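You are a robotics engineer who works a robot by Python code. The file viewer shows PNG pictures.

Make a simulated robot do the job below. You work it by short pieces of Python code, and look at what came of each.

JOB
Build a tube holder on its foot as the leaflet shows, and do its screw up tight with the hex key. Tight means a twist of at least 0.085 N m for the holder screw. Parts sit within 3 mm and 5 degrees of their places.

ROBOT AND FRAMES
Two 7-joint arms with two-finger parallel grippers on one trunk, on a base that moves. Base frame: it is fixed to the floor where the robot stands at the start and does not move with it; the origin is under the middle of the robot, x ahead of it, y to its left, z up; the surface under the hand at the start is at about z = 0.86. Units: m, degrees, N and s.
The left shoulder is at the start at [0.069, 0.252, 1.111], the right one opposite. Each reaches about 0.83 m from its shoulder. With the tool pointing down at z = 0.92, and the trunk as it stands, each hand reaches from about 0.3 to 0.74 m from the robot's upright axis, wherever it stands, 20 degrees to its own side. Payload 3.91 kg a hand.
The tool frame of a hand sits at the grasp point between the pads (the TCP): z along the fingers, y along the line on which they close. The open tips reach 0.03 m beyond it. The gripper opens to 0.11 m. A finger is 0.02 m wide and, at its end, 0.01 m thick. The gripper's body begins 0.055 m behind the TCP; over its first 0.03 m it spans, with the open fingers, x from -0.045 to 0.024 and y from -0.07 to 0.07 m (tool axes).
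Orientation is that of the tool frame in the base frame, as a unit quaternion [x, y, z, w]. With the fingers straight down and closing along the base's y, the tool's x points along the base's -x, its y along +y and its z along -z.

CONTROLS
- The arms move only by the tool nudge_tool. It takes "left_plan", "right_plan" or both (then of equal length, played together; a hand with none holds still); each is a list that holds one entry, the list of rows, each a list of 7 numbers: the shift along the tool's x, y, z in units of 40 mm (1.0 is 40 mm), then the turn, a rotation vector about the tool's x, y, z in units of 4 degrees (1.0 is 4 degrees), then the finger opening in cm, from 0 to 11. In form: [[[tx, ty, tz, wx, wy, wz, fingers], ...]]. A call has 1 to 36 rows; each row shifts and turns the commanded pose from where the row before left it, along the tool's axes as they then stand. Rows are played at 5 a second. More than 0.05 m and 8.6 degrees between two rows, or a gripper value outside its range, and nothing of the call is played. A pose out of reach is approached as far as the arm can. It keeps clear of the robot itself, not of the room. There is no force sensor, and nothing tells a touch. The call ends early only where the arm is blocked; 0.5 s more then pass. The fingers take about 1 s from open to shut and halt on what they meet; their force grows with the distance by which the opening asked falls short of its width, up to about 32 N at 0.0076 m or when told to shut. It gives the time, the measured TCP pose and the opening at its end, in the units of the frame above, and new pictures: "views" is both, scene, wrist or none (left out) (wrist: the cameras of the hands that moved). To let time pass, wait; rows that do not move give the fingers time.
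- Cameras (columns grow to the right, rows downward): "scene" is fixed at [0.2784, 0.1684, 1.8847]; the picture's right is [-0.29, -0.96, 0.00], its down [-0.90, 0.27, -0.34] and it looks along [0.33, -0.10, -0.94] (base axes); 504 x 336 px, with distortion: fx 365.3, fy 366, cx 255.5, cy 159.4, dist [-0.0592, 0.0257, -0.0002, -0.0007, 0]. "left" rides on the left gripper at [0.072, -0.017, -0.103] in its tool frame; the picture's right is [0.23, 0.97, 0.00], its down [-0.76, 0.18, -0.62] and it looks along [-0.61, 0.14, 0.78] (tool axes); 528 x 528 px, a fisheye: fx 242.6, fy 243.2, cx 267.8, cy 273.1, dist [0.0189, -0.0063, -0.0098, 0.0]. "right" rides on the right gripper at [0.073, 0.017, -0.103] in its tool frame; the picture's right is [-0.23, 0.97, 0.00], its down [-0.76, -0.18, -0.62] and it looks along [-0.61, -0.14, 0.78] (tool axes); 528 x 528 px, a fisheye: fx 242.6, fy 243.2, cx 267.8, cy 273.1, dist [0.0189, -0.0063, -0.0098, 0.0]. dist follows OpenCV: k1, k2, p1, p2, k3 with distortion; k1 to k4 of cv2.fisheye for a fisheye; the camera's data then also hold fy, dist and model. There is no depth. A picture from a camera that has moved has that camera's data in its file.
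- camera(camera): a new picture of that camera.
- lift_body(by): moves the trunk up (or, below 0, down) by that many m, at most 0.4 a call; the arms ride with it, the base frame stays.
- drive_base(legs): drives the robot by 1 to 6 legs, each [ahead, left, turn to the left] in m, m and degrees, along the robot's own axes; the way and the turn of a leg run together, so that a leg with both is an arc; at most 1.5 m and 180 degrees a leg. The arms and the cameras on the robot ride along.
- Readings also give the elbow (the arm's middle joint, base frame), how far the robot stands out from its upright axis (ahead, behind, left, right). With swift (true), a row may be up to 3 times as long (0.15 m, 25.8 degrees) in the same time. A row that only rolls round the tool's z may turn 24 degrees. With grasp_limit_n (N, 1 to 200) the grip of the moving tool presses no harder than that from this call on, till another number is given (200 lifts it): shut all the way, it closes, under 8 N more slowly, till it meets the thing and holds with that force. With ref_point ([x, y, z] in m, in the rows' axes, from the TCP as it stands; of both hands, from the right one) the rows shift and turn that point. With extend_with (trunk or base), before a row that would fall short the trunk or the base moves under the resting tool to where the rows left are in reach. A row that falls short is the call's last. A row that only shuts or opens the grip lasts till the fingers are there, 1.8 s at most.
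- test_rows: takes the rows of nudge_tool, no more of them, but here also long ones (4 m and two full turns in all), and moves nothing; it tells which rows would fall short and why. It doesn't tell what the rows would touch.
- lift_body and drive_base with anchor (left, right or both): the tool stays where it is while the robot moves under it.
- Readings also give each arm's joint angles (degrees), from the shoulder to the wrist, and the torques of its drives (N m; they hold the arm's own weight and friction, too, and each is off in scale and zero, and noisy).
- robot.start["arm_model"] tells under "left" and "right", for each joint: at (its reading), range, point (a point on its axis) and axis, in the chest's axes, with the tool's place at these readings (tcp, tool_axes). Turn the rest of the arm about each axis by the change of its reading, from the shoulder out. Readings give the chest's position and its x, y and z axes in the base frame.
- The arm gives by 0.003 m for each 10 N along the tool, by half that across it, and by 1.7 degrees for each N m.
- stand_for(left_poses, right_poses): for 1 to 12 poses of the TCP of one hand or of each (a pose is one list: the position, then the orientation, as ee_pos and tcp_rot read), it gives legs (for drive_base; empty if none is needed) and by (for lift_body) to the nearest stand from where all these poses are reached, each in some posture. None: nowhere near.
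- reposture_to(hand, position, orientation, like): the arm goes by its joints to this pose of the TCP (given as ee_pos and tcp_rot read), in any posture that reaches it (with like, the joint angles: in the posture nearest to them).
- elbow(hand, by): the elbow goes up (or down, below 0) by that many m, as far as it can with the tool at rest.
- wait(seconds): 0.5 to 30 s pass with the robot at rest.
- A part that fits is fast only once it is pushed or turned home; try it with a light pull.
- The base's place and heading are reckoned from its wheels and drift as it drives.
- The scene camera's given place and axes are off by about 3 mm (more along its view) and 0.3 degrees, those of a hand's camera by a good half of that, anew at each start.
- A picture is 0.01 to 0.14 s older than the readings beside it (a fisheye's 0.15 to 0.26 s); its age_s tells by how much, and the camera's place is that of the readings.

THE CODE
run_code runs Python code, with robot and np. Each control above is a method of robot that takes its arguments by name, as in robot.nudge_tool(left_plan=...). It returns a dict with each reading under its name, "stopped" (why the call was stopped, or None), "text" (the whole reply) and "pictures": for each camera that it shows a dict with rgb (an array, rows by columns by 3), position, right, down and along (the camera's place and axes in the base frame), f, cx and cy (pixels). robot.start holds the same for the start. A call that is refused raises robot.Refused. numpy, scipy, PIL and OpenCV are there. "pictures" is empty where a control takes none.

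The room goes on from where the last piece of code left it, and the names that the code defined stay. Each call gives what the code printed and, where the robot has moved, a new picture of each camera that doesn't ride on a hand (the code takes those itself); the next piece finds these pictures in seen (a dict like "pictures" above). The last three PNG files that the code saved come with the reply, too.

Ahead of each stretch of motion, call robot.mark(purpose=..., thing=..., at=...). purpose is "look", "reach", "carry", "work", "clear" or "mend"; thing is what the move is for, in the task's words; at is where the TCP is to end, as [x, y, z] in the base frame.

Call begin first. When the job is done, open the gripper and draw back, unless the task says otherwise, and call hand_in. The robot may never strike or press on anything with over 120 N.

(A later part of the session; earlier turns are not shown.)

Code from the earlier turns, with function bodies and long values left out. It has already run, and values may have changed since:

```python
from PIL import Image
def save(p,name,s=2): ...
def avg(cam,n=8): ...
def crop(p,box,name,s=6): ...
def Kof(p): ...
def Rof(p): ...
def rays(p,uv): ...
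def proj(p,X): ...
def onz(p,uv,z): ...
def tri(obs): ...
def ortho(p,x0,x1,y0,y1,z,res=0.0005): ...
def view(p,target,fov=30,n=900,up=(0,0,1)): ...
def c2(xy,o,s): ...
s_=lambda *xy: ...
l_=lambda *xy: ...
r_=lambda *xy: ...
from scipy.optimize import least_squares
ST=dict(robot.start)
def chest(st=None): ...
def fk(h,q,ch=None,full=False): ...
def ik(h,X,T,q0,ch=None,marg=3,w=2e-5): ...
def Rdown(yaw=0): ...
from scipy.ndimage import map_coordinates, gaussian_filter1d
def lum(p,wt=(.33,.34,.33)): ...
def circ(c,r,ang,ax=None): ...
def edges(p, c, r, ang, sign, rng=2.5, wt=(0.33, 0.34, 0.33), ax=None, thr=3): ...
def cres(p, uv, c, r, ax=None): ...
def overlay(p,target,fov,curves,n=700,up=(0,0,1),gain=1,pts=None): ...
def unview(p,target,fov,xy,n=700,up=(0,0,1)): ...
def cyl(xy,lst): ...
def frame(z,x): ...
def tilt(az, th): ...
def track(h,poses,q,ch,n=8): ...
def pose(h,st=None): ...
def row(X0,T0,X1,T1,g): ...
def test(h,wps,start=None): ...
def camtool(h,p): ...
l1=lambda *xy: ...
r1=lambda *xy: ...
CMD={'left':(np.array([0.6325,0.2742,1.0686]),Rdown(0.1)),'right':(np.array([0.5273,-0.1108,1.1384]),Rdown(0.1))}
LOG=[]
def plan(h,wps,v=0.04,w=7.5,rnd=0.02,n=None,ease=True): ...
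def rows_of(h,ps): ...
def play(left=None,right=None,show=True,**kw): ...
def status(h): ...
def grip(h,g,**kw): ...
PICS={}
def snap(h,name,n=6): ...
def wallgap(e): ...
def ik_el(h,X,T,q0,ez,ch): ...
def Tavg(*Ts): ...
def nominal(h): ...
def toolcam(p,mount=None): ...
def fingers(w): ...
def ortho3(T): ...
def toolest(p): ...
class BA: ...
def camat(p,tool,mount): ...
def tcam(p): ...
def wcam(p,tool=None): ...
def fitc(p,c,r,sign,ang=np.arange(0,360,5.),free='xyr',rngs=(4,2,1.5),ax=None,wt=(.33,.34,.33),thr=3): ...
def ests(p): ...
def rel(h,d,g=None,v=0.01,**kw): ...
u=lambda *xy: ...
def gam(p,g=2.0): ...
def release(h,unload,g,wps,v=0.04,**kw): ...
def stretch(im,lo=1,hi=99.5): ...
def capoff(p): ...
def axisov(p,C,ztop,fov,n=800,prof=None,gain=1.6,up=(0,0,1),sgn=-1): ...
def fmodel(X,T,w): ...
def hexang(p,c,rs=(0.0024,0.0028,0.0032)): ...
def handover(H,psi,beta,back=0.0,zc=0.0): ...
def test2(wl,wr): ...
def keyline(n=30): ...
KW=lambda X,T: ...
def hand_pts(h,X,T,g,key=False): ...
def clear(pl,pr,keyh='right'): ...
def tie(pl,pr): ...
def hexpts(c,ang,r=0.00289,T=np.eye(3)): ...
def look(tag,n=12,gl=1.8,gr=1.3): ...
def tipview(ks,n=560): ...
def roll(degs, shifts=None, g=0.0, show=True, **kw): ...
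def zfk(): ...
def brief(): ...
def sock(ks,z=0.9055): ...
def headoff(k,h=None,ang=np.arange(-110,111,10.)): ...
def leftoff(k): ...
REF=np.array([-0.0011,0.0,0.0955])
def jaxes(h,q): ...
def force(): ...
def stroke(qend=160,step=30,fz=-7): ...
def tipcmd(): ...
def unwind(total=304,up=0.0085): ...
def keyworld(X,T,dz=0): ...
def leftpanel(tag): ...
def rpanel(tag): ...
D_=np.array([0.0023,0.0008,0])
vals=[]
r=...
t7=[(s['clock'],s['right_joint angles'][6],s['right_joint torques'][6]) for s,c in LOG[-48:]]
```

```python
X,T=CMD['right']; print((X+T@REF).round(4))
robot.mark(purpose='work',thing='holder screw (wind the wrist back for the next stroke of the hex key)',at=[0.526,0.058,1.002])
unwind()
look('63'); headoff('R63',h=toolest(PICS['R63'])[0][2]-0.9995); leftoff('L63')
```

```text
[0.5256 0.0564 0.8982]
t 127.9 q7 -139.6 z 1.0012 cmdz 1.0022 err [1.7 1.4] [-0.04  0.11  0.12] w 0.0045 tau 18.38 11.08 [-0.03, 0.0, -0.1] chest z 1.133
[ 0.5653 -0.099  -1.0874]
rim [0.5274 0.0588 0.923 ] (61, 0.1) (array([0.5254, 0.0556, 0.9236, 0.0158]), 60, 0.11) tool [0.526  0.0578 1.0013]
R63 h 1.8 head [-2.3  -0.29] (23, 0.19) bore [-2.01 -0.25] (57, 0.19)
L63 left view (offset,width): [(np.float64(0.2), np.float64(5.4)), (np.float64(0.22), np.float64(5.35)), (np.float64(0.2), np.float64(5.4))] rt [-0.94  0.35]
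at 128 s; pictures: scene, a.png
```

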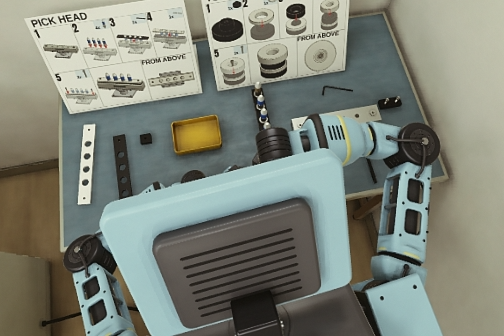

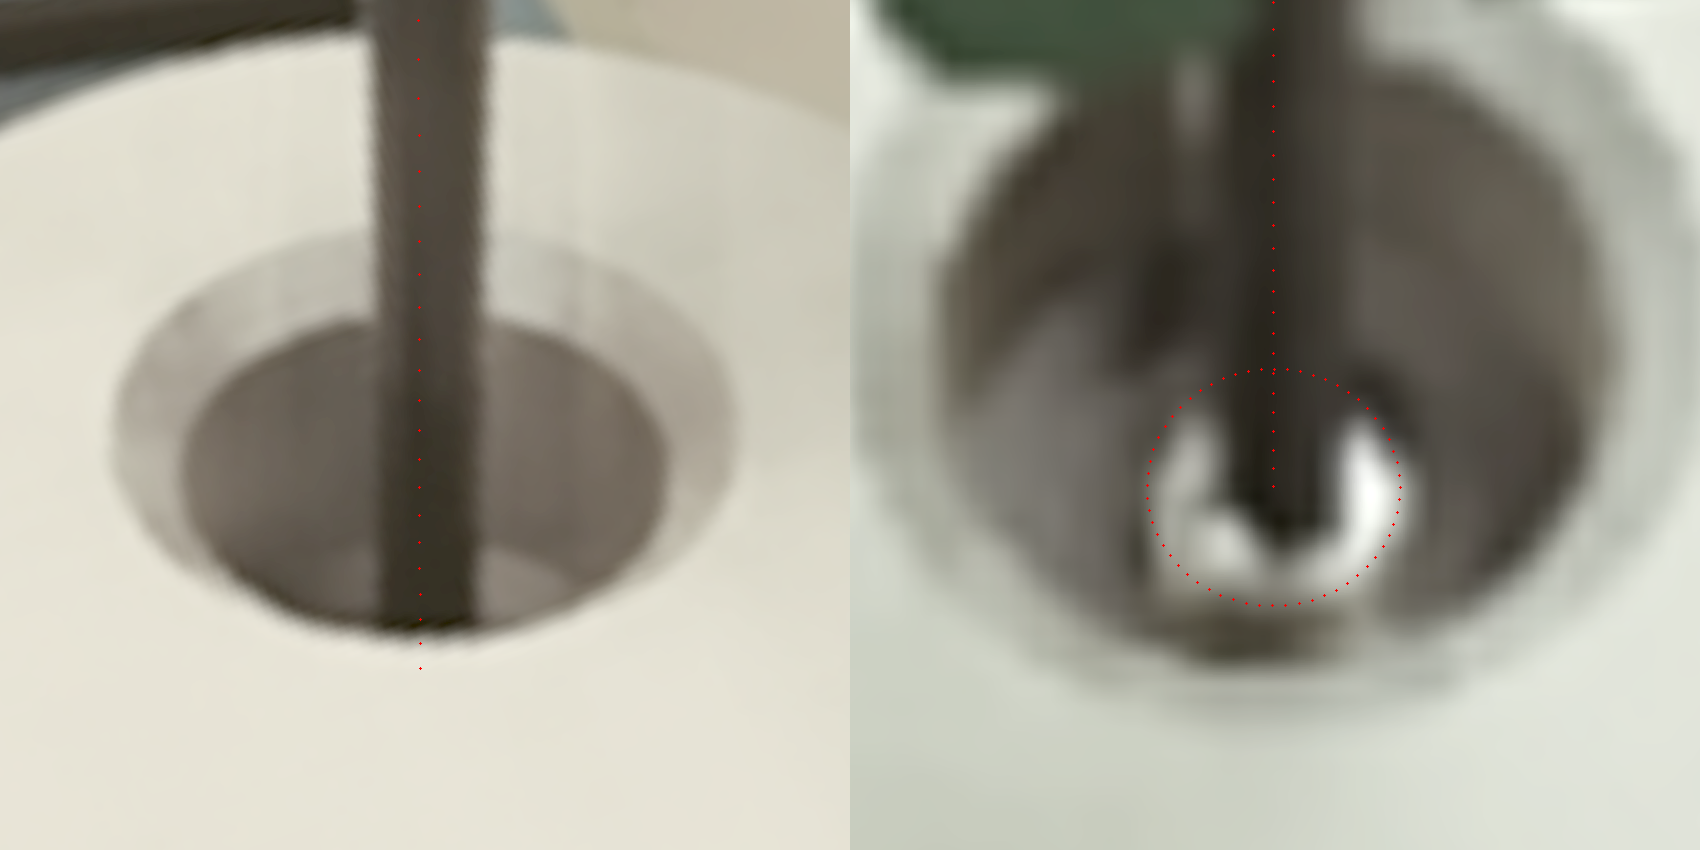

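```python
robot.mark(purpose='work',thing='holder screw (set the hex key into its socket)',at=[0.526,0.058,0.995])
D_=np.array([0.0011,0.0009,0])
roll([0,0,3,3,-4,-4,2],[D_*.5+[0,0,-0.003],D_*.25+[0,0,-0.0026],D_*.07,D_*.07,D_*.07,D_*.04,D_*0],show=False); brief(); print(force())
look('64'); headoff('R64',h=toolest(PICS['R64'])[0][2]-0.9995); leftoff('L64')
```

```text
t 129.6 q7 -139.9 z 0.9966 cmdz 0.9966 err [-1.2  1. ] [ 0.17  0.19 -0.49] w 0.0045 tau 18.77 11.15 [0.43, 0.06, 0.06] chest z 1.133
[-1.0074 -0.1262  0.5643]
rim [0.5272 0.0583 0.923 ] (59, 0.12) (array([0.5251, 0.0564, 0.924 , 0.0158]), 60, 0.12) tool [0.5255 0.0583 0.9966]
R64 h -2.9 head [-1.47 -0.46] (23, 0.1) bore [-1.57 -0.98] (57, 0.19)
L64 left view (offset,width): [(np.float64(0.15), np.float64(5.4)), (np.float64(0.27), np.float64(5.35)), (np.float64(0.35), np.float64(5.5))] rt [-0.94  0.35]
at 130 s; pictures: scene, a.png
```

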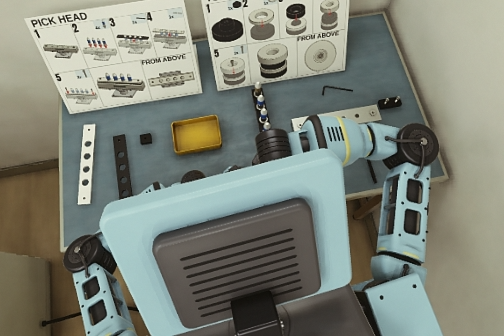

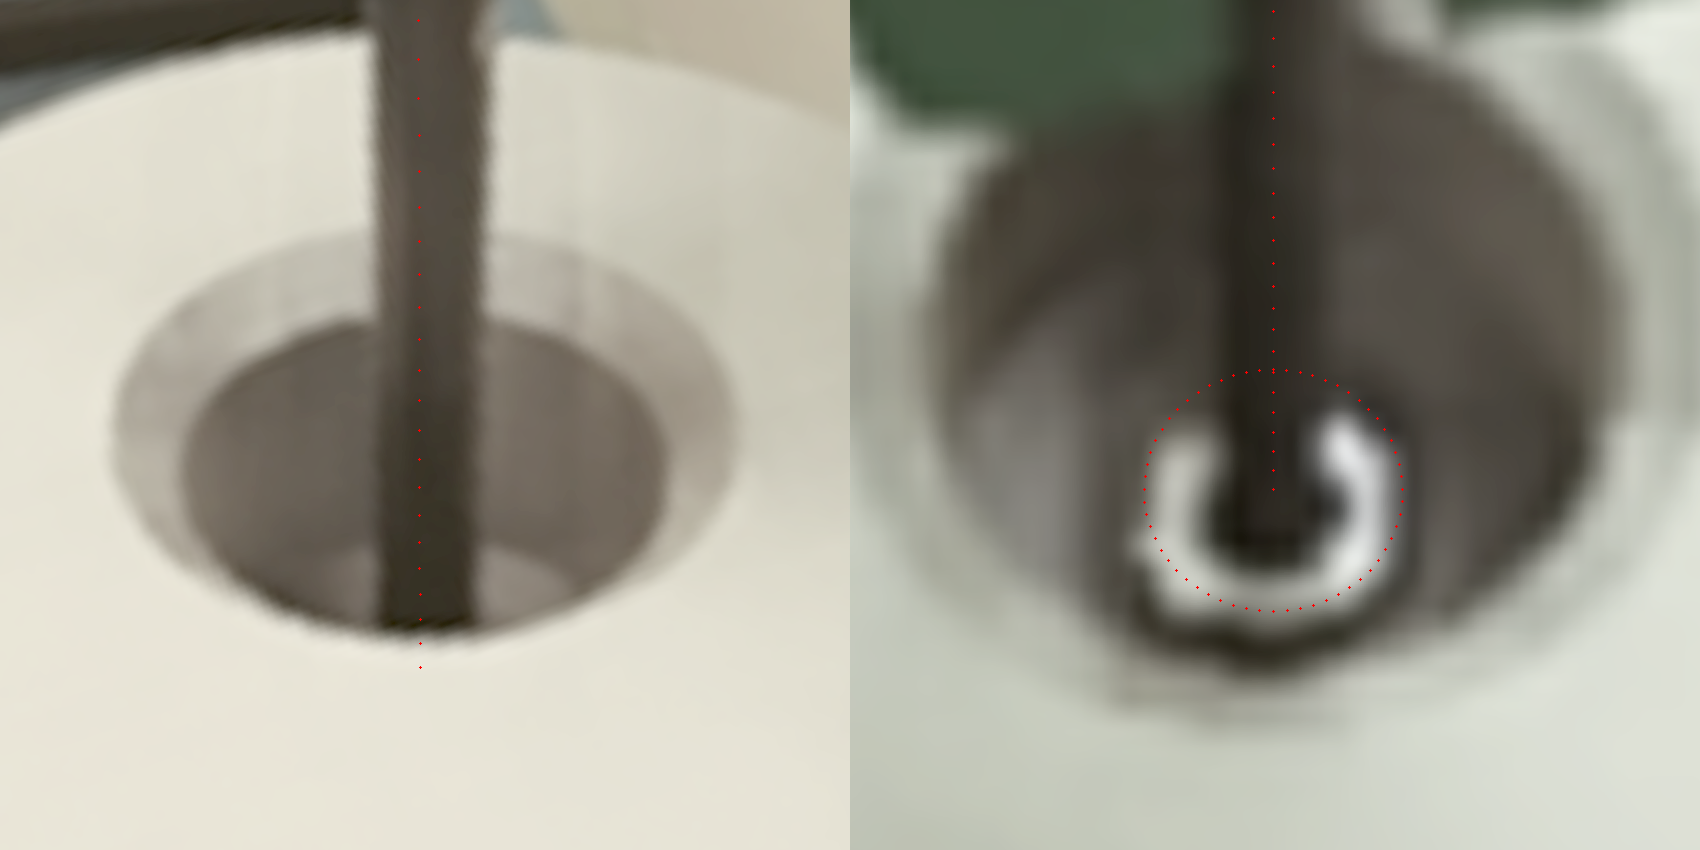

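```python
robot.mark(purpose='work',thing='holder screw (turn it in with the hex key)',at=[0.526,0.058,0.995])
roll([3,5],[[0.0001,0,-0.0018],[0.0001,0,-0.0017]],show=False); brief(); print(force())
if zfk()<0.9962:
    res=stroke(163)
    print(res)
look('65'); headoff('R65',h=toolest(PICS['R65'])[0][2]-0.9985); leftoff('L65')
```

```text
t 130.4 q7 -131.4 z 0.9951 cmdz 0.9931 err [-1.7  2.1] [ 0.25 -0.04  0.02] w 0.0045 tau 17.49 9.21 [0.17, -0.1, -0.02] chest z 1.1331
[ 0.0033  0.2767 -4.865 ]
t 131.2 q7 -101.7 z 0.9952 cmdz 0.9928 err [-0.9  1.8] [ 0.01 -0.11  0.14] w 0.0045 tau 15.28 7.36 [0.53, -0.16, -0.11] chest z 1.1383
    F [ -1.2   0.5 -10.4]
t 131.9 q7 -71.9 z 0.9948 cmdz 0.9930 err [-1.3  1.6] [-0.05 -0.22 -0.1 ] w 0.0045 tau 15.69 8.57 [0.45, -0.26, -0.03] chest z 1.135
    F [-0.9  0.9 -8.3]
t 133.0 q7 -41.8 z 0.9953 cmdz 0.9930 err [-0.9  1.4] [ 0.2  -0.36  0.07] w 0.0045 tau 17.49 9.84 [0.3, -0.65, 0.07] chest z 1.1351
    F [-0.2  2.1 -4.4]
t 133.7 q7 -12.3 z 0.9952 cmdz 0.9928 err [0.6 2.2] [ 0.42 -0.39  0.19] w 0.0045 tau 15.99 7.71 [-0.1, -0.63, -0.03] chest z 1.1377
    F [  1.2   1.9 -10.4]
t 134.7 q7 17.3 z 0.9951 cmdz 0.9929 err [-0.3  0.7] [ 0.1   0.06 -0.2 ] w 0.0045 tau 16.46 8.13 [0.17, 0.01, -0.15] chest z 1.1363
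    F [-0.  -0.1 -7.8]
t 135.4 q7 47.6 z 0.9948 cmdz 0.9929 err [-1.1  2.1] [-0.15 -0.29 -0.08] w 0.0045 tau 16.39 8.15 [0.0, -0.53, -0.04] chest z 1.1358
    F [ 0.7  1.6 -8.9]
t 136.3 q7 77.5 z 0.9945 cmdz 0.9930 err [-0.9  1.8] [ 0.12 -0.11  0.14] w 0.0045 tau 15.82 8.86 [-0.27, -0.05, -0.01] chest z 1.1324
    F [ 1.4  0.1 -8.7]
t 137.2 q7 107.0 z 0.9952 cmdz 0.9930 err [-1.3  2. ] [ 0.29 -0.3   0.01] w 0.0045 tau 15.78 8.21 [-0.49, 0.29, -0.15] chest z 1.1325
    F [ 1.9 -1.2 -9.7]
t 137.9 q7 137.1 z 0.9949 cmdz 0.9932 err [-0.7  1.9] [ 0.2  -0.11 -0.19] w 0.0045 tau 16.31 6.98 [0.19, 0.59, -0.03] chest z 1.1341
    F [-0.2 -2.1 -8.9]
t 138.8 q7 163.2 z 0.9946 cmdz 0.9933 err [-0.8  2. ] [0.24 0.1  0.07] w 0.0045 tau 16.81 8.16 [0.47, 0.07, -0.06] chest z 1.1342
    F [-0.9 -0.2 -6.5]
False
rim [0.5258 0.0589 0.923 ] (57, 0.1) (array([0.5255, 0.0556, 0.9242, 0.0158]), 62, 0.11) tool [0.5253 0.0578 0.9947]
R65 h -3.8 head [-1.3  -0.15] (20, 0.39) bore [-1.59 -0.6 ] (57, 0.19)
L65 left view (offset,width): [(np.float64(0.22), np.float64(5.55)), (np.float64(0.3), np.float64(5.4)), (np.float64(0.32), np.float64(5.45))] rt [-0.94  0.34]
at 139 s; pictures: scene, a.png
```

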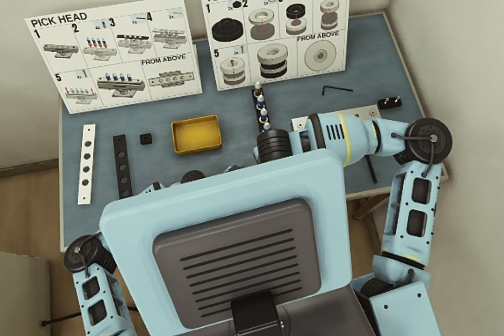

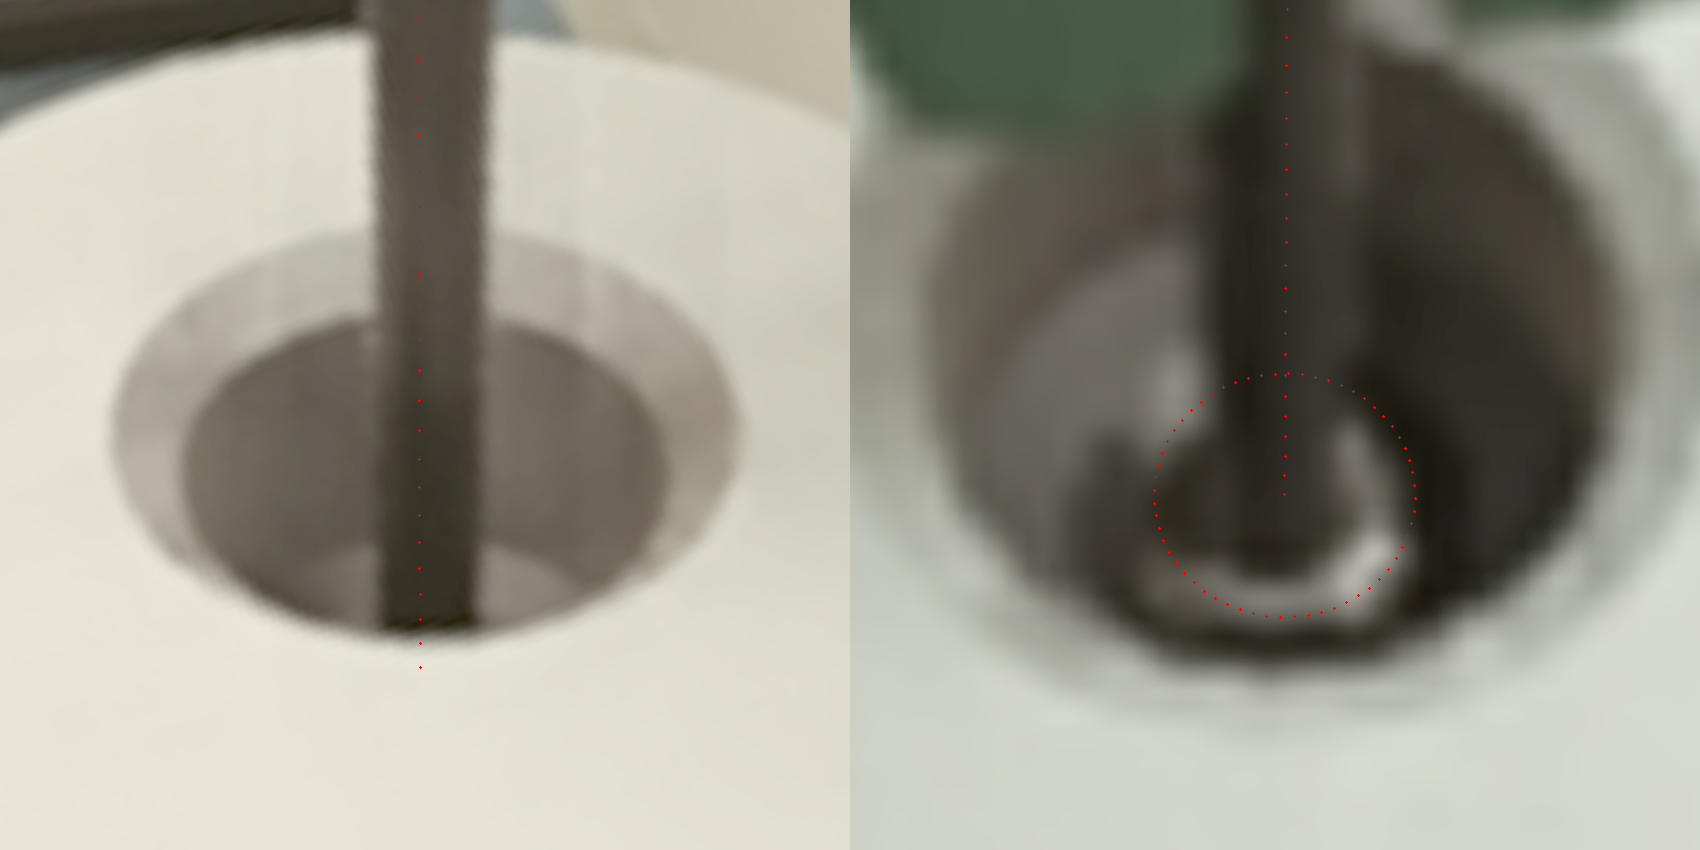

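```python
for k in ['R52','R53','R54','R59','R62','R65']:
    X,T=toolest(PICS[k]); print(k,X.round(4),'yaw',np.degrees(np.arctan2(-T[1,0],-T[0,0])).round(1))
ims=[np.asarray(Image.fromarray(np.clip(PICS[k]['rgb'],0,255).astype(np.uint8)).resize((792,792),Image.LANCZOS)) for k in ('L62','L65')]
Image.fromarray(np.hstack(ims)).save('a.png')
```

```text
R52 [0.5254 0.0591 0.9986] yaw 24.2
R53 [0.5262 0.06   0.9981] yaw -96.1
R54 [0.527  0.057  0.9973] yaw 99.1
R59 [0.5252 0.058  0.9962] yaw 100.7
R62 [0.5266 0.0578 0.9948] yaw 98.9
R65 [0.5253 0.0578 0.9947] yaw 99.3
at 139 s; pictures: a.png
```

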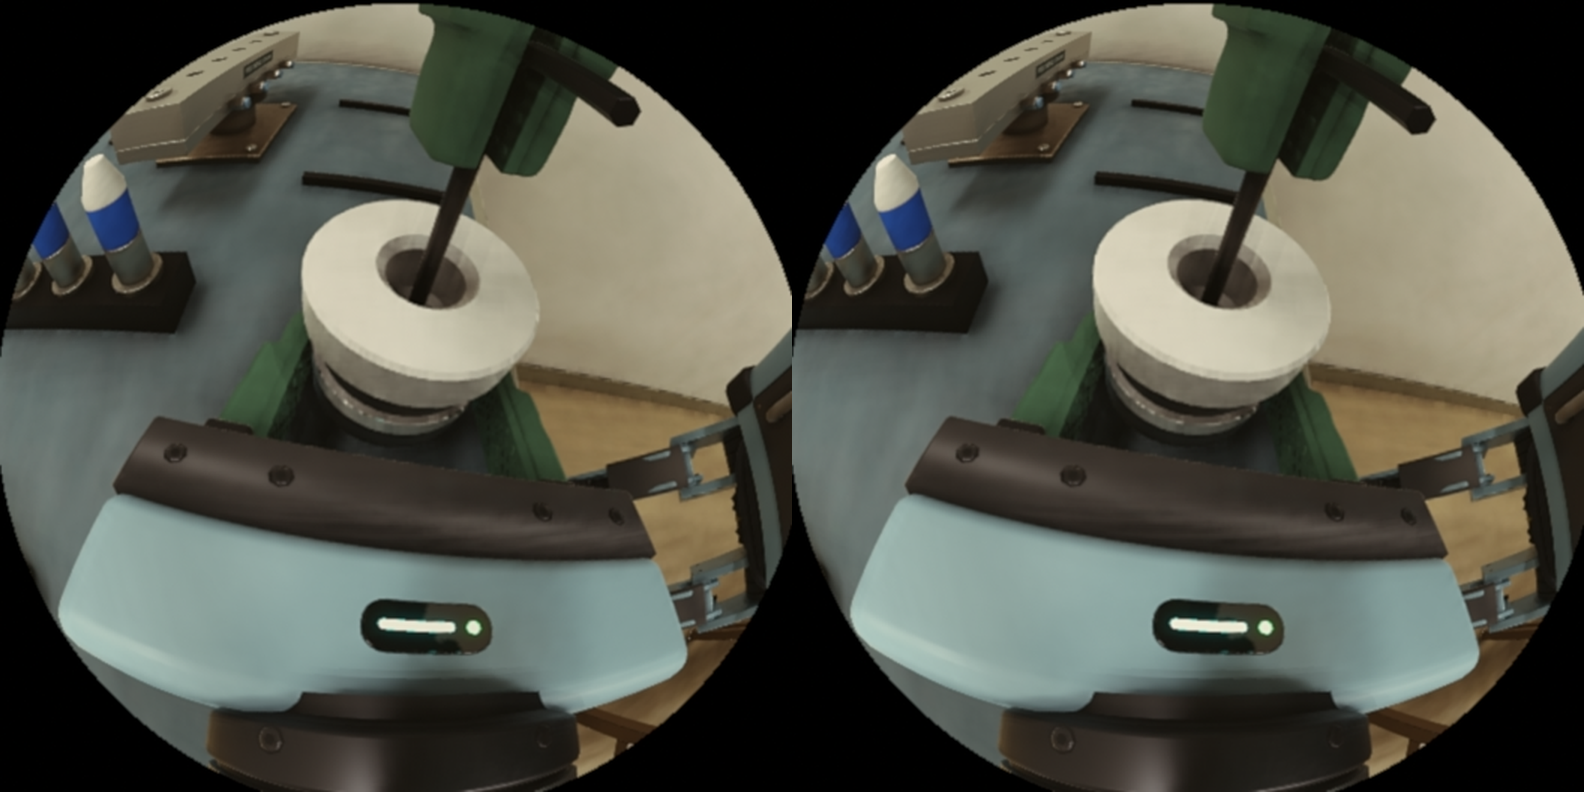

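```python
tags=['54','59','62','65']
Image.fromarray(np.hstack([leftpanel(t) for t in tags])).save('a.png')
Image.fromarray(np.hstack([rpanel(t) for t in tags])).save('b.png')
def shiftof(a,b,box):
    x0,y0,x1,y1=box; A=lum(PICS[a]).astype(np.float32); B=lum(PICS[b]).astype(np.float32)
    best=[]
    yy,xx=np.mgrid[y0:y1,x0:x1]
    def f(d): return (map_coordinates(B,[yy+d[1],xx+d[0]],order=1)-A[y0:y1,x0:x1]).ravel()
    c=min(((np.sum(f((dx,dy))**2),dx,dy) for dx in range(-9,10) for dy in range(-9,10)))
    return least_squares(f,[c[1]+.1,c[2]+.1]).x.round(2)
for a,b in zip(tags[:-1],tags[1:]):
    print(a,b,'leg end',shiftof('L'+a,'L'+b,(400,58,432,90)),'fingertip',shiftof('L'+a,'L'+b,(328,98,372,122)),'cap',shiftof('L'+a,'L'+b,(195,150,250,250)))
```

```text
54 59 leg end [0.41 3.58] fingertip [0.6  1.86] cap [-0.33 -0.02]
59 62 leg end [-9.43 -1.6 ] fingertip [-3.6   2.16] cap [ 0.13 -0.11]
62 65 leg end [1.85 5.  ] fingertip [0.08 2.47] cap [-0.41  0.14]
at 139 s; pictures: none, as the robot has not moved
```

View a.png

```text
The path a.png is not an absolute path, it should start with `/`. Maybe you meant /a.png?
```

```python
import os
A=np.hstack([leftpanel(t) for t in tags]); B=np.hstack([rpanel(t) for t in tags])
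Image.fromarray(np.vstack([A,B])).resize((2000,1000)).save('c.png'); print(os.getcwd())
```

```text
/workdir/runs/start0
at 139 s; pictures: c.png
```

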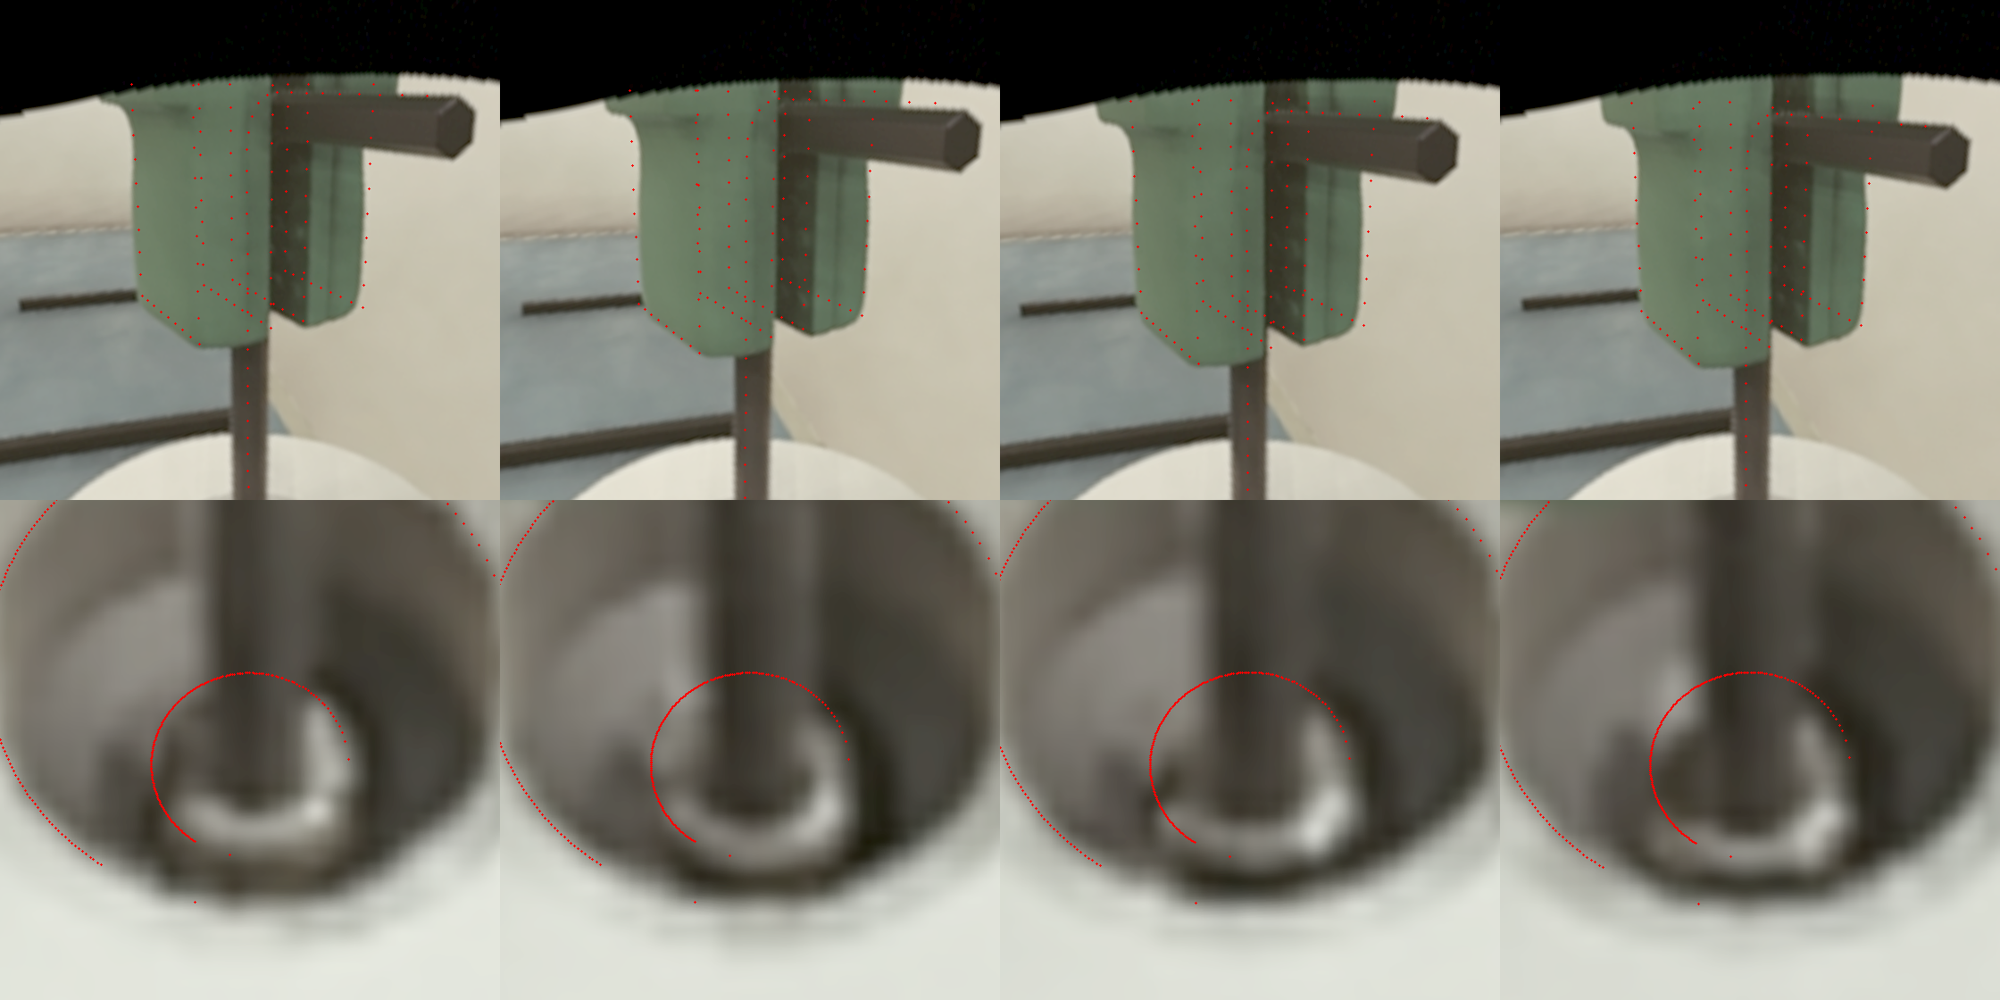

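```python
def offset(tag,zc):
    look(tag); X,T=toolest(PICS['R'+tag]); hd,_=headoff('R'+tag,h=X[2]-zc); lo=np.mean([o[0] for o in leftoff('L'+tag)])
    d=(T@np.r_[hd*1000-[-0.9,-0.1],0])[:2]; u=np.array([0.94,-0.35]); v=np.array([0.35,0.94])
    D=0.5*(d@u+(lo-0.2))*u+(d@v)*v; print('right',d.round(2),'left',round(lo-0.2,2),'->',D.round(2)); return np.r_[D/1000,0]
X,T=CMD['right']; print((X+T@REF).round(4))
robot.mark(purpose='work',thing='holder screw (wind the wrist back for the next stroke of the hex key)',at=[0.526,0.058,1.001])
unwind(up=0.008)
D_=offset('66',0.9985)
```

```text
[0.5265 0.0566 0.8978]
t 142.9 q7 -139.5 z 0.9989 cmdz 1.0013 err [-0.6  1.8] [-0.    0.   -0.03] w 0.0045 tau 18.62 11.12 [0.02, -0.09, -0.1] chest z 1.1323
[ 0.4202  0.22   -0.6593]
rim [0.527  0.0583 0.923 ] (61, 0.18) (array([0.5258, 0.0556, 0.9241, 0.0158]), 60, 0.12) tool [0.5253 0.058  0.9992]
R66 h 0.7 head [-2.03 -0.32] (23, 0.1) bore [-1.99 -1.05] (57, 0.2)
L66 left view (offset,width): [(np.float64(0.67), np.float64(5.45)), (np.float64(0.77), np.float64(5.35)), (np.float64(0.87), np.float64(5.35))] rt [-0.94  0.35]
right [0.97 0.61] left 0.57 -> [0.92 0.64]
at 143 s; pictures: scene, a.png
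```

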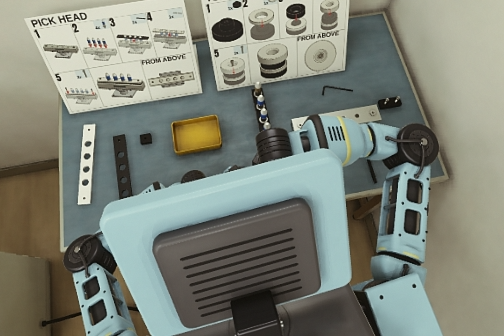

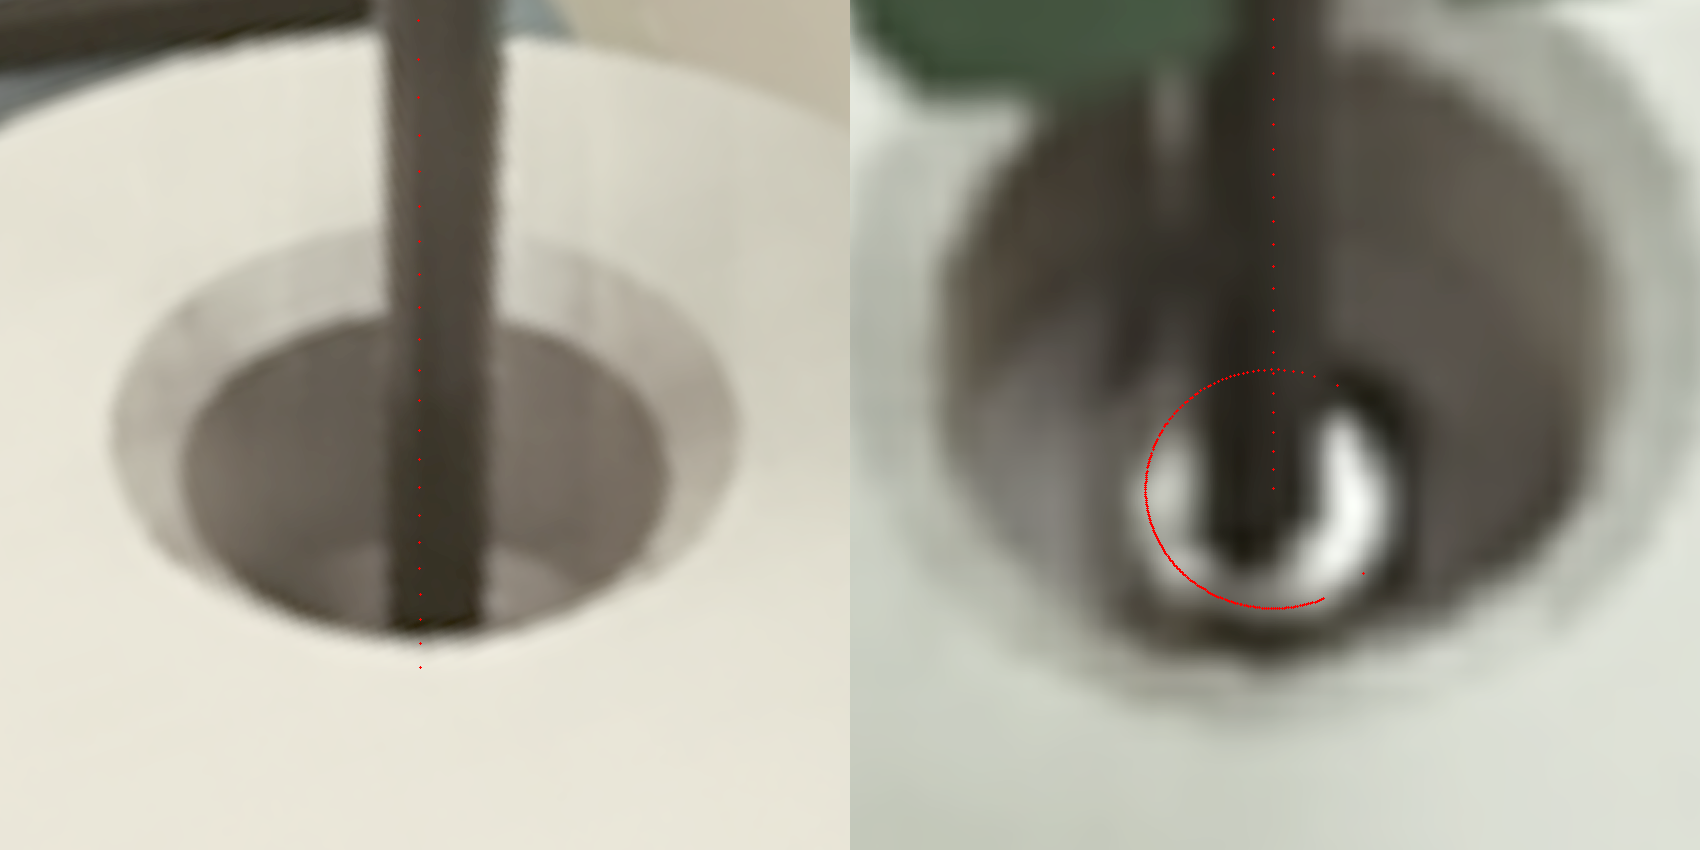

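```python
print('vs last cycle',shiftof('L63','L66',(280,60,372,122)), 'and before',shiftof('L60','L63',(280,60,372,122)))
robot.mark(purpose='work',thing='holder screw (set the hex key into its socket)',at=[0.526,0.058,0.994])
roll([0,0,3,3,-4,-4,2],[D_*.5+[0,0,-0.003],D_*.25+[0,0,-0.0026],D_*.07,D_*.07,D_*.07,D_*.04,D_*0],show=False); brief(); F_=force(); print(F_)
if F_[2]>-3.5:
    robot.mark(purpose='work',thing='holder screw (turn it in with the hex key)',at=[0.526,0.058,0.994])
    roll([3,5],[[0,0,-0.0018],[0,0,-0.0017]],show=False); brief(); print(force())
    snap('left','L67',8)
    if zfk()<0.9953: print(stroke(163))
look('68'); leftoff('L68'); print('fingertip',shiftof('L65','L68',(328,98,372,122)),'leg',shiftof('L65','L68',(400,58,436,94)))
```

```text
vs last cycle [0.41 3.23] and before [-7.56  3.42]
t 144.7 q7 -139.6 z 0.9939 cmdz 0.9957 err [-2.3  1.7] [ 0.13 -0.32 -0.14] w 0.0045 tau 18.17 10.08 [0.29, -0.1, 0.0] chest z 1.1323
[-0.4501  0.283  -2.3422]
t 145.5 q7 -131.6 z 0.9937 cmdz 0.9922 err [-1.9  1.6] [-0.07 -0.14 -0.13] w 0.0045 tau 15.34 6.54 [0.29, -0.21, -0.02] chest z 1.1324
[ -0.3606   0.7281 -11.9709]
t 146.4 q7 -102.0 z 0.9937 cmdz 0.9924 err [-1.7  1.6] [-0.11 -0.12 -0.22] w 0.0045 tau 16.17 7.38 [0.01, -0.3, 0.01] chest z 1.1366
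    F [  0.6   0.9 -10.1]
t 147.2 q7 -72.0 z 0.9939 cmdz 0.9925 err [0.3 1.4] [-0.22  0.05 -0.11] w 0.0045 tau 15.02 7.9 [0.04, 0.06, 0.03] chest z 1.1339
    F [  0.4  -0.4 -10.7]
t 148.1 q7 -41.8 z 0.9937 cmdz 0.9927 err [0.2 1.4] [ 0.05 -0.15  0.02] w 0.0045 tau 16.48 8.08 [-0.05, -0.12, -0.02] chest z 1.1339
    F [ 0.8  0.3 -8.5]
t 148.8 q7 -12.3 z 0.9943 cmdz 0.9928 err [0.3 0.4] [ 0.32  0.02 -0.11] w 0.0044 tau 14.97 7.82 [-0.06, -0.19, -0.03] chest z 1.1339
    F [  0.7   0.5 -11.3]
t 149.7 q7 18.2 z 0.9946 cmdz 0.9930 err [-0.8  1.6] [-0.1  -0.06  0.15] w 0.0045 tau 16.03 7.81 [0.68, -0.31, -0.04] chest z 1.1397
    F [-1.6  1.  -8.4]
t 150.6 q7 47.4 z 0.9938 cmdz 0.9930 err [-0.3  1.1] [ 0.18 -0.18  0.12] w 0.0044 tau 17.3 8.46 [-0.2, -0.11, 0.01] chest z 1.1397
    F [ 1.2  0.1 -6.8]
t 151.5 q7 78.0 z 0.9937 cmdz 0.9929 err [-0.6  1.7] [-0.11 -0.12  0.24] w 0.0044 tau 16.14 7.95 [-0.18, -0.31, 0.02] chest z 1.1369
    F [ 1.2  0.8 -9.7]
t 152.3 q7 107.5 z 0.9938 cmdz 0.9931 err [-1.3  3.5] [-0.06  0.25 -0.  ] w 0.0044 tau 15.1 8.17 [0.08, -0.33, -0.05] chest z 1.1423
    F [  0.4   1.  -10.5]
t 153.0 q7 137.2 z 0.9939 cmdz 0.9933 err [-1.4  2.1] [ 0.41  0.05 -0.34] w 0.0044 tau 16.2 7.68 [0.29, 0.2, -0.11] chest z 1.1421
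    F [-0.5 -0.7 -8.4]
t 153.7 q7 162.9 z 0.9940 cmdz 0.9933 err [-0.9  1.8] [ 0.11 -0.4  -0.06] w 0.0044 tau 15.47 8.28 [0.14, 0.37, 0.07] chest z 1.1423
    F [-0.1 -1.3 -8.7]
False
rim [0.5268 0.0592 0.923 ] (56, 0.11) (array([0.5259, 0.0563, 0.9242, 0.0158]), 61, 0.11) tool [0.5267 0.0578 0.9937]
L68 left view (offset,width): [(np.float64(0.3), np.float64(5.5)), (np.float64(0.45), np.float64(5.4)), (np.float64(0.57), np.float64(5.45))] rt [-0.94  0.35]
fingertip [-0.07  2.24] leg [1.54 4.53]
at 154 s; pictures: scene, a.png
```

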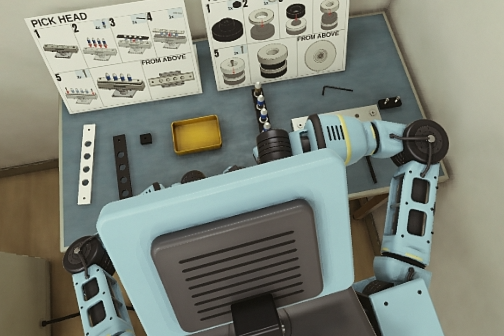

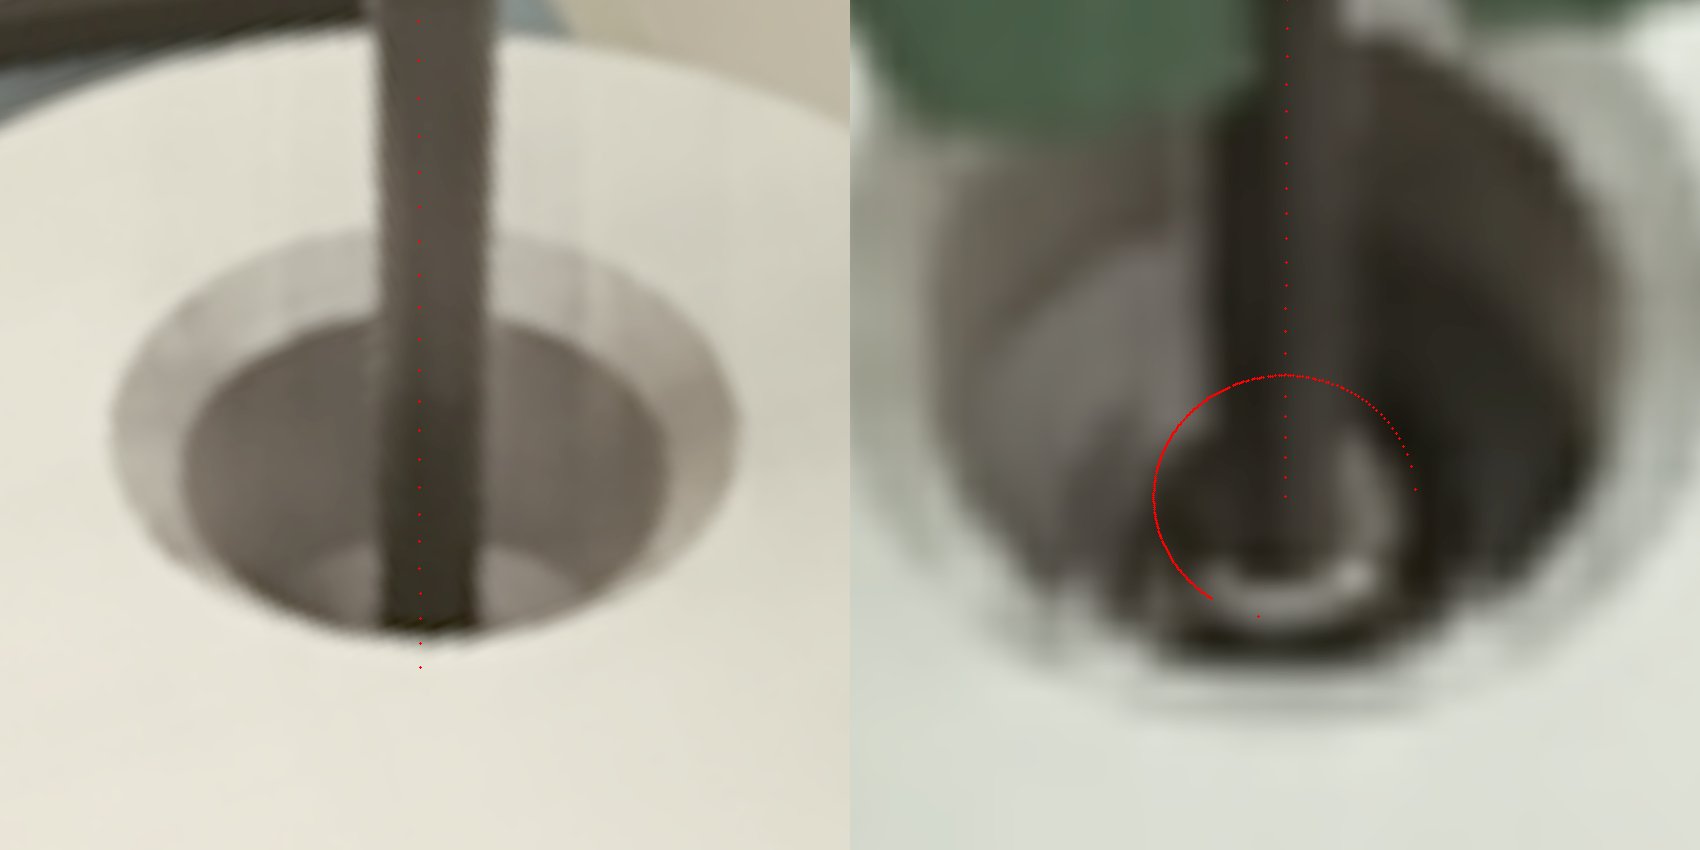

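```python
def cycle(t0,t1,zb,prev,run=True):
    robot.mark(purpose='work',thing='holder screw (wind the wrist back for the next stroke of the hex key)',at=[0.526,0.058,round(zb+0.007,4)])
    unwind(total=ST['right_joint angles'][6]+141,up=0.0085)
    D_=offset(t0,zb+0.0042)
    if np.linalg.norm(D_)>0.0035: return 'far off'
    robot.mark(purpose='work',thing='holder screw (set the hex key into its socket)',at=[0.526,0.058,round(zb,4)])
    roll([0,0,3,3,-4,-4,2],[D_*.5+[0,0,-0.0034],D_*.25+[0,0,-0.003],D_*.07,D_*.07,D_*.07,D_*.04,D_*0],show=False); brief(); F_=force(); print(F_)
    if F_[2]<-3.5 and zfk()>zb+0.0018: return 'not in'
    robot.mark(purpose='work',thing='holder screw (turn it in with the hex key)',at=[0.526,0.058,round(zb,4)])
    roll([3,5],[[0,0,-0.0013],[0,0,-0.0012]],show=False); brief(); print(force())
    if zfk()>zb+0.0016: return 'not home'
    res=stroke(163)
    look(t1); leftoff('L'+t1)
    if not res: print('fingertip',shiftof('L'+prev,'L'+t1,(328,100,372,128)))
    return res
print(cycle('69','70',0.9937,'68'))
```

```text
t 157.4 q7 -140.2 z 1.0011 cmdz 1.0018 err [-1.3  1.2] [ 0.04 -0.11 -0.19] w 0.0044 tau 19.1 11.18 [0.26, 0.07, -0.07] chest z 1.1424
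[-0.47   -0.2405  0.8493]
rim [0.5273 0.0581 0.923 ] (61, 0.1) (array([0.526 , 0.056 , 0.9243, 0.0158]), 60, 0.11) tool [0.5256 0.0571 1.0011]
R69 h 3.2 head [-2.64  0.03] (22, 0.37) bore [-2.53 -0.56] (57, 0.21)
L69 left view (offset,width): [(np.float64(0.22), np.float64(5.35)), (np.float64(0.32), np.float64(5.35)), (np.float64(0.42), np.float64(5.35))] rt [-0.94  0.35]
right [1.17 1.3 ] left 0.12 -> [0.93 1.4 ]
t 159.3 q7 -139.9 z 0.9938 cmdz 0.9954 err [-1.6  3. ] [ 0.28  0.23 -0.19] w 0.0044 tau 19.47 11.84 [-0.07, -0.55, -0.01] chest z 1.1395
[0.9546 1.8046 1.065 ]
t 160.0 q7 -131.8 z 0.9937 cmdz 0.9929 err [-1.9  2.6] [ 0.07 -0.22 -0.03] w 0.0044 tau 15.83 9.51 [-0.17, -0.67, -0.02] chest z 1.1396
[ 1.3287  2.1908 -8.3459]
t 160.9 q7 -101.9 z 0.9933 cmdz 0.9929 err [-0.8  2.9] [ 0.34  0.13 -0.  ] w 0.0044 tau 17.17 8.72 [-0.26, -0.26, -0.06] chest z 1.139
    F [ 1.5  0.6 -7. ]
t 161.7 q7 -71.9 z 0.9932 cmdz 0.9928 err [-0.4  1.2] [ 0.2  -0.16 -0.26] w 0.0044 tau 17.3 9.07 [0.25, -0.23, 0.05] chest z 1.139
    F [-0.3  0.8 -5.3]
t 162.6 q7 -42.3 z 0.9931 cmdz 0.9926 err [-0.3  1.4] [ 0.36 -0.31 -0.34] w 0.0044 tau 16.58 8.13 [0.31, -0.78, -0.14] chest z 1.1411
    F [-0.3  2.5 -8.3]
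t 163.3 q7 -12.0 z 0.9935 cmdz 0.9926 err [0.1 2.2] [ 0.11 -0.56  0.07] w 0.0044 tau 16.76 10.12 [-0.25, -0.88, -0.11] chest z 1.1411
    F [ 1.8  2.6 -6.4]
t 164.2 q7 17.4 z 0.9931 cmdz 0.9925 err [0.4 2.3] [ 0.09 -0.35 -0.32] w 0.0044 tau 17.7 9.65 [-0.47, -0.7, 0.06] chest z 1.1427
    F [ 2.4  2.  -5.7]
t 165.0 q7 47.6 z 0.9933 cmdz 0.9923 err [0.3 1.5] [-0.07  0.22 -0.14] w 0.0044 tau 17.4 8.99 [-0.1, -0.05, 0.02] chest z 1.1392
    F [ 0.9 -0.1 -5.7]
t 165.8 q7 77.3 z 0.9935 cmdz 0.9921 err [0.4 2.2] [ 0.01 -0.11 -0.23] w 0.0046 tau 16.57 9.28 [-0.45, 0.02, 0.0] chest z 1.1392
    F [ 2.  -0.5 -7.2]
t 166.7 q7 106.7 z 0.9939 cmdz 0.9921 err [0.3 1.7] [ 0.67 -0.15 -0.6 ] w 0.005 tau 17.61 8.1 [-0.16, 0.5, 0.27] chest z 1.1412
    F [ 0.9 -1.8 -6.1]
resistance?
rim [0.5253 0.0578 0.923 ] (57, 0.1) (array([0.5249, 0.0546, 0.924 , 0.0158]), 61, 0.11) tool [0.5271 0.0577 0.9935]
L70 left view (offset,width): [(np.float64(0.27), np.float64(5.45)), (np.float64(0.27), np.float64(5.45)), (np.float64(0.17), np.float64(5.55))] rt [-0.94  0.35]
True
at 167 s; pictures: scene, a.png
```

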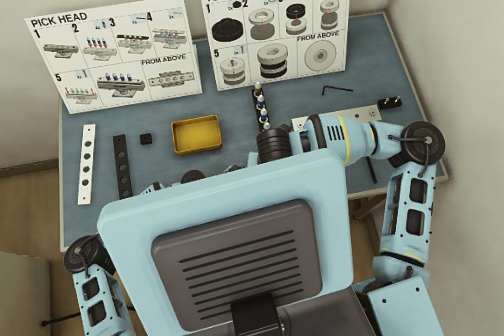

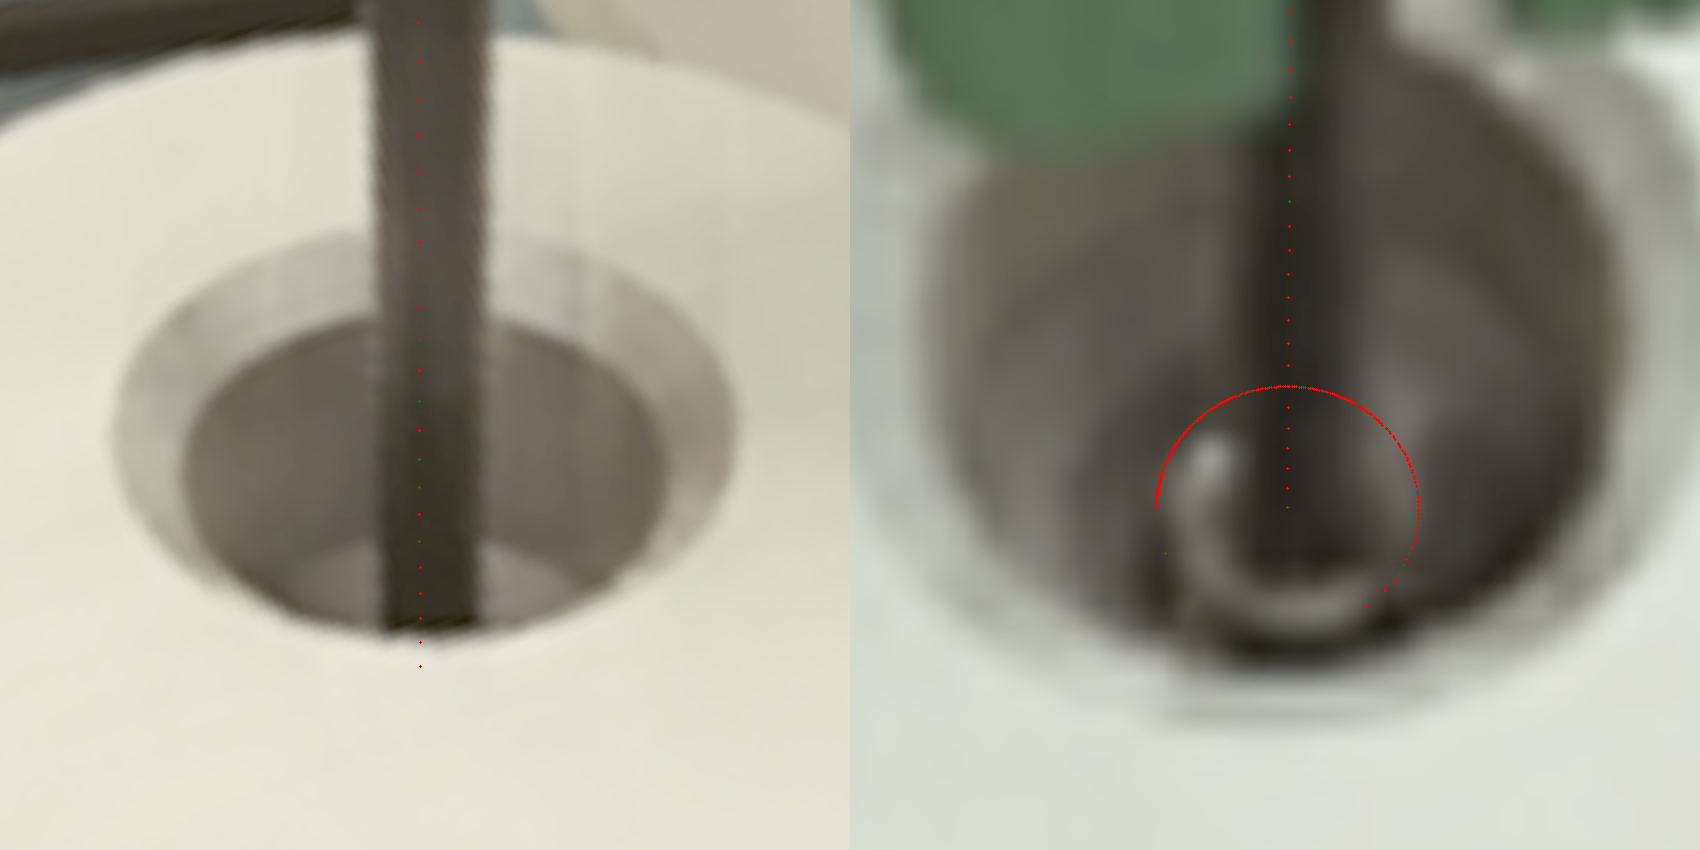

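```python
base=np.array([s['right_joint torques'][6] for s,c in LOG[-75:-2]]); print('baseline',base.mean().round(3),base.std().round(3))
tt=[ST['right_joint torques'][6]]
for i in range(3):
    r=robot.wait(seconds=0.5); tt.append(r['right_joint torques'][6]); print(r['clock'],r['right_joint torques'],r['right_gripper_width'],r['right_joint angles'][6],r['left_joint torques'],r['left_gripper_width'])
print('mean above baseline',np.mean(tt)-base.mean())
snap('left','L71',12); snap('right','R71',12)
def crop(k,box,sc,g=1.6):
    x0,y0,x1,y1=box; im=np.clip(PICS[k]['rgb'][y0:y1,x0:x1],0,255); im=(255*(im/255.)**(1/g)).astype(np.uint8)
    return np.asarray(Image.fromarray(im).resize(((x1-x0)*sc,(y1-y0)*sc),Image.LANCZOS))
Image.fromarray(np.hstack([crop('L69',(180,120,380,320),4),crop('L71',(180,120,380,320),4)])).save('b.png')
Image.fromarray(np.hstack([crop('R68',(130,130,400,400),3),crop('R71',(130,130,400,400),3)])).save('c.png')
```

```text
baseline -0.04 0.056
167.2 [16.75, -0.17, 8.55, -0.92, 0.18, 0.36, 0.1] 0.0049 107.0 [11.51, -0.44, 9.8, 2.04, 0.31, 0.53, 0.06] 0.067
167.7 [16.93, -0.03, 8.06, -1.22, 0.18, 0.31, 0.26] 0.0049 107.0 [12.07, -1.2, 9.86, 2.27, 0.34, 0.48, 0.0] 0.067
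168.2 [16.56, 0.21, 8.8, -0.51, 0.11, 0.25, 0.18] 0.0049 107.1 [11.78, -1.31, 10.66, 2.8, 0.35, 0.6, -0.01] 0.067
mean above baseline 0.2422260273972603
at 168 s; pictures: scene, b.png, c.png
```

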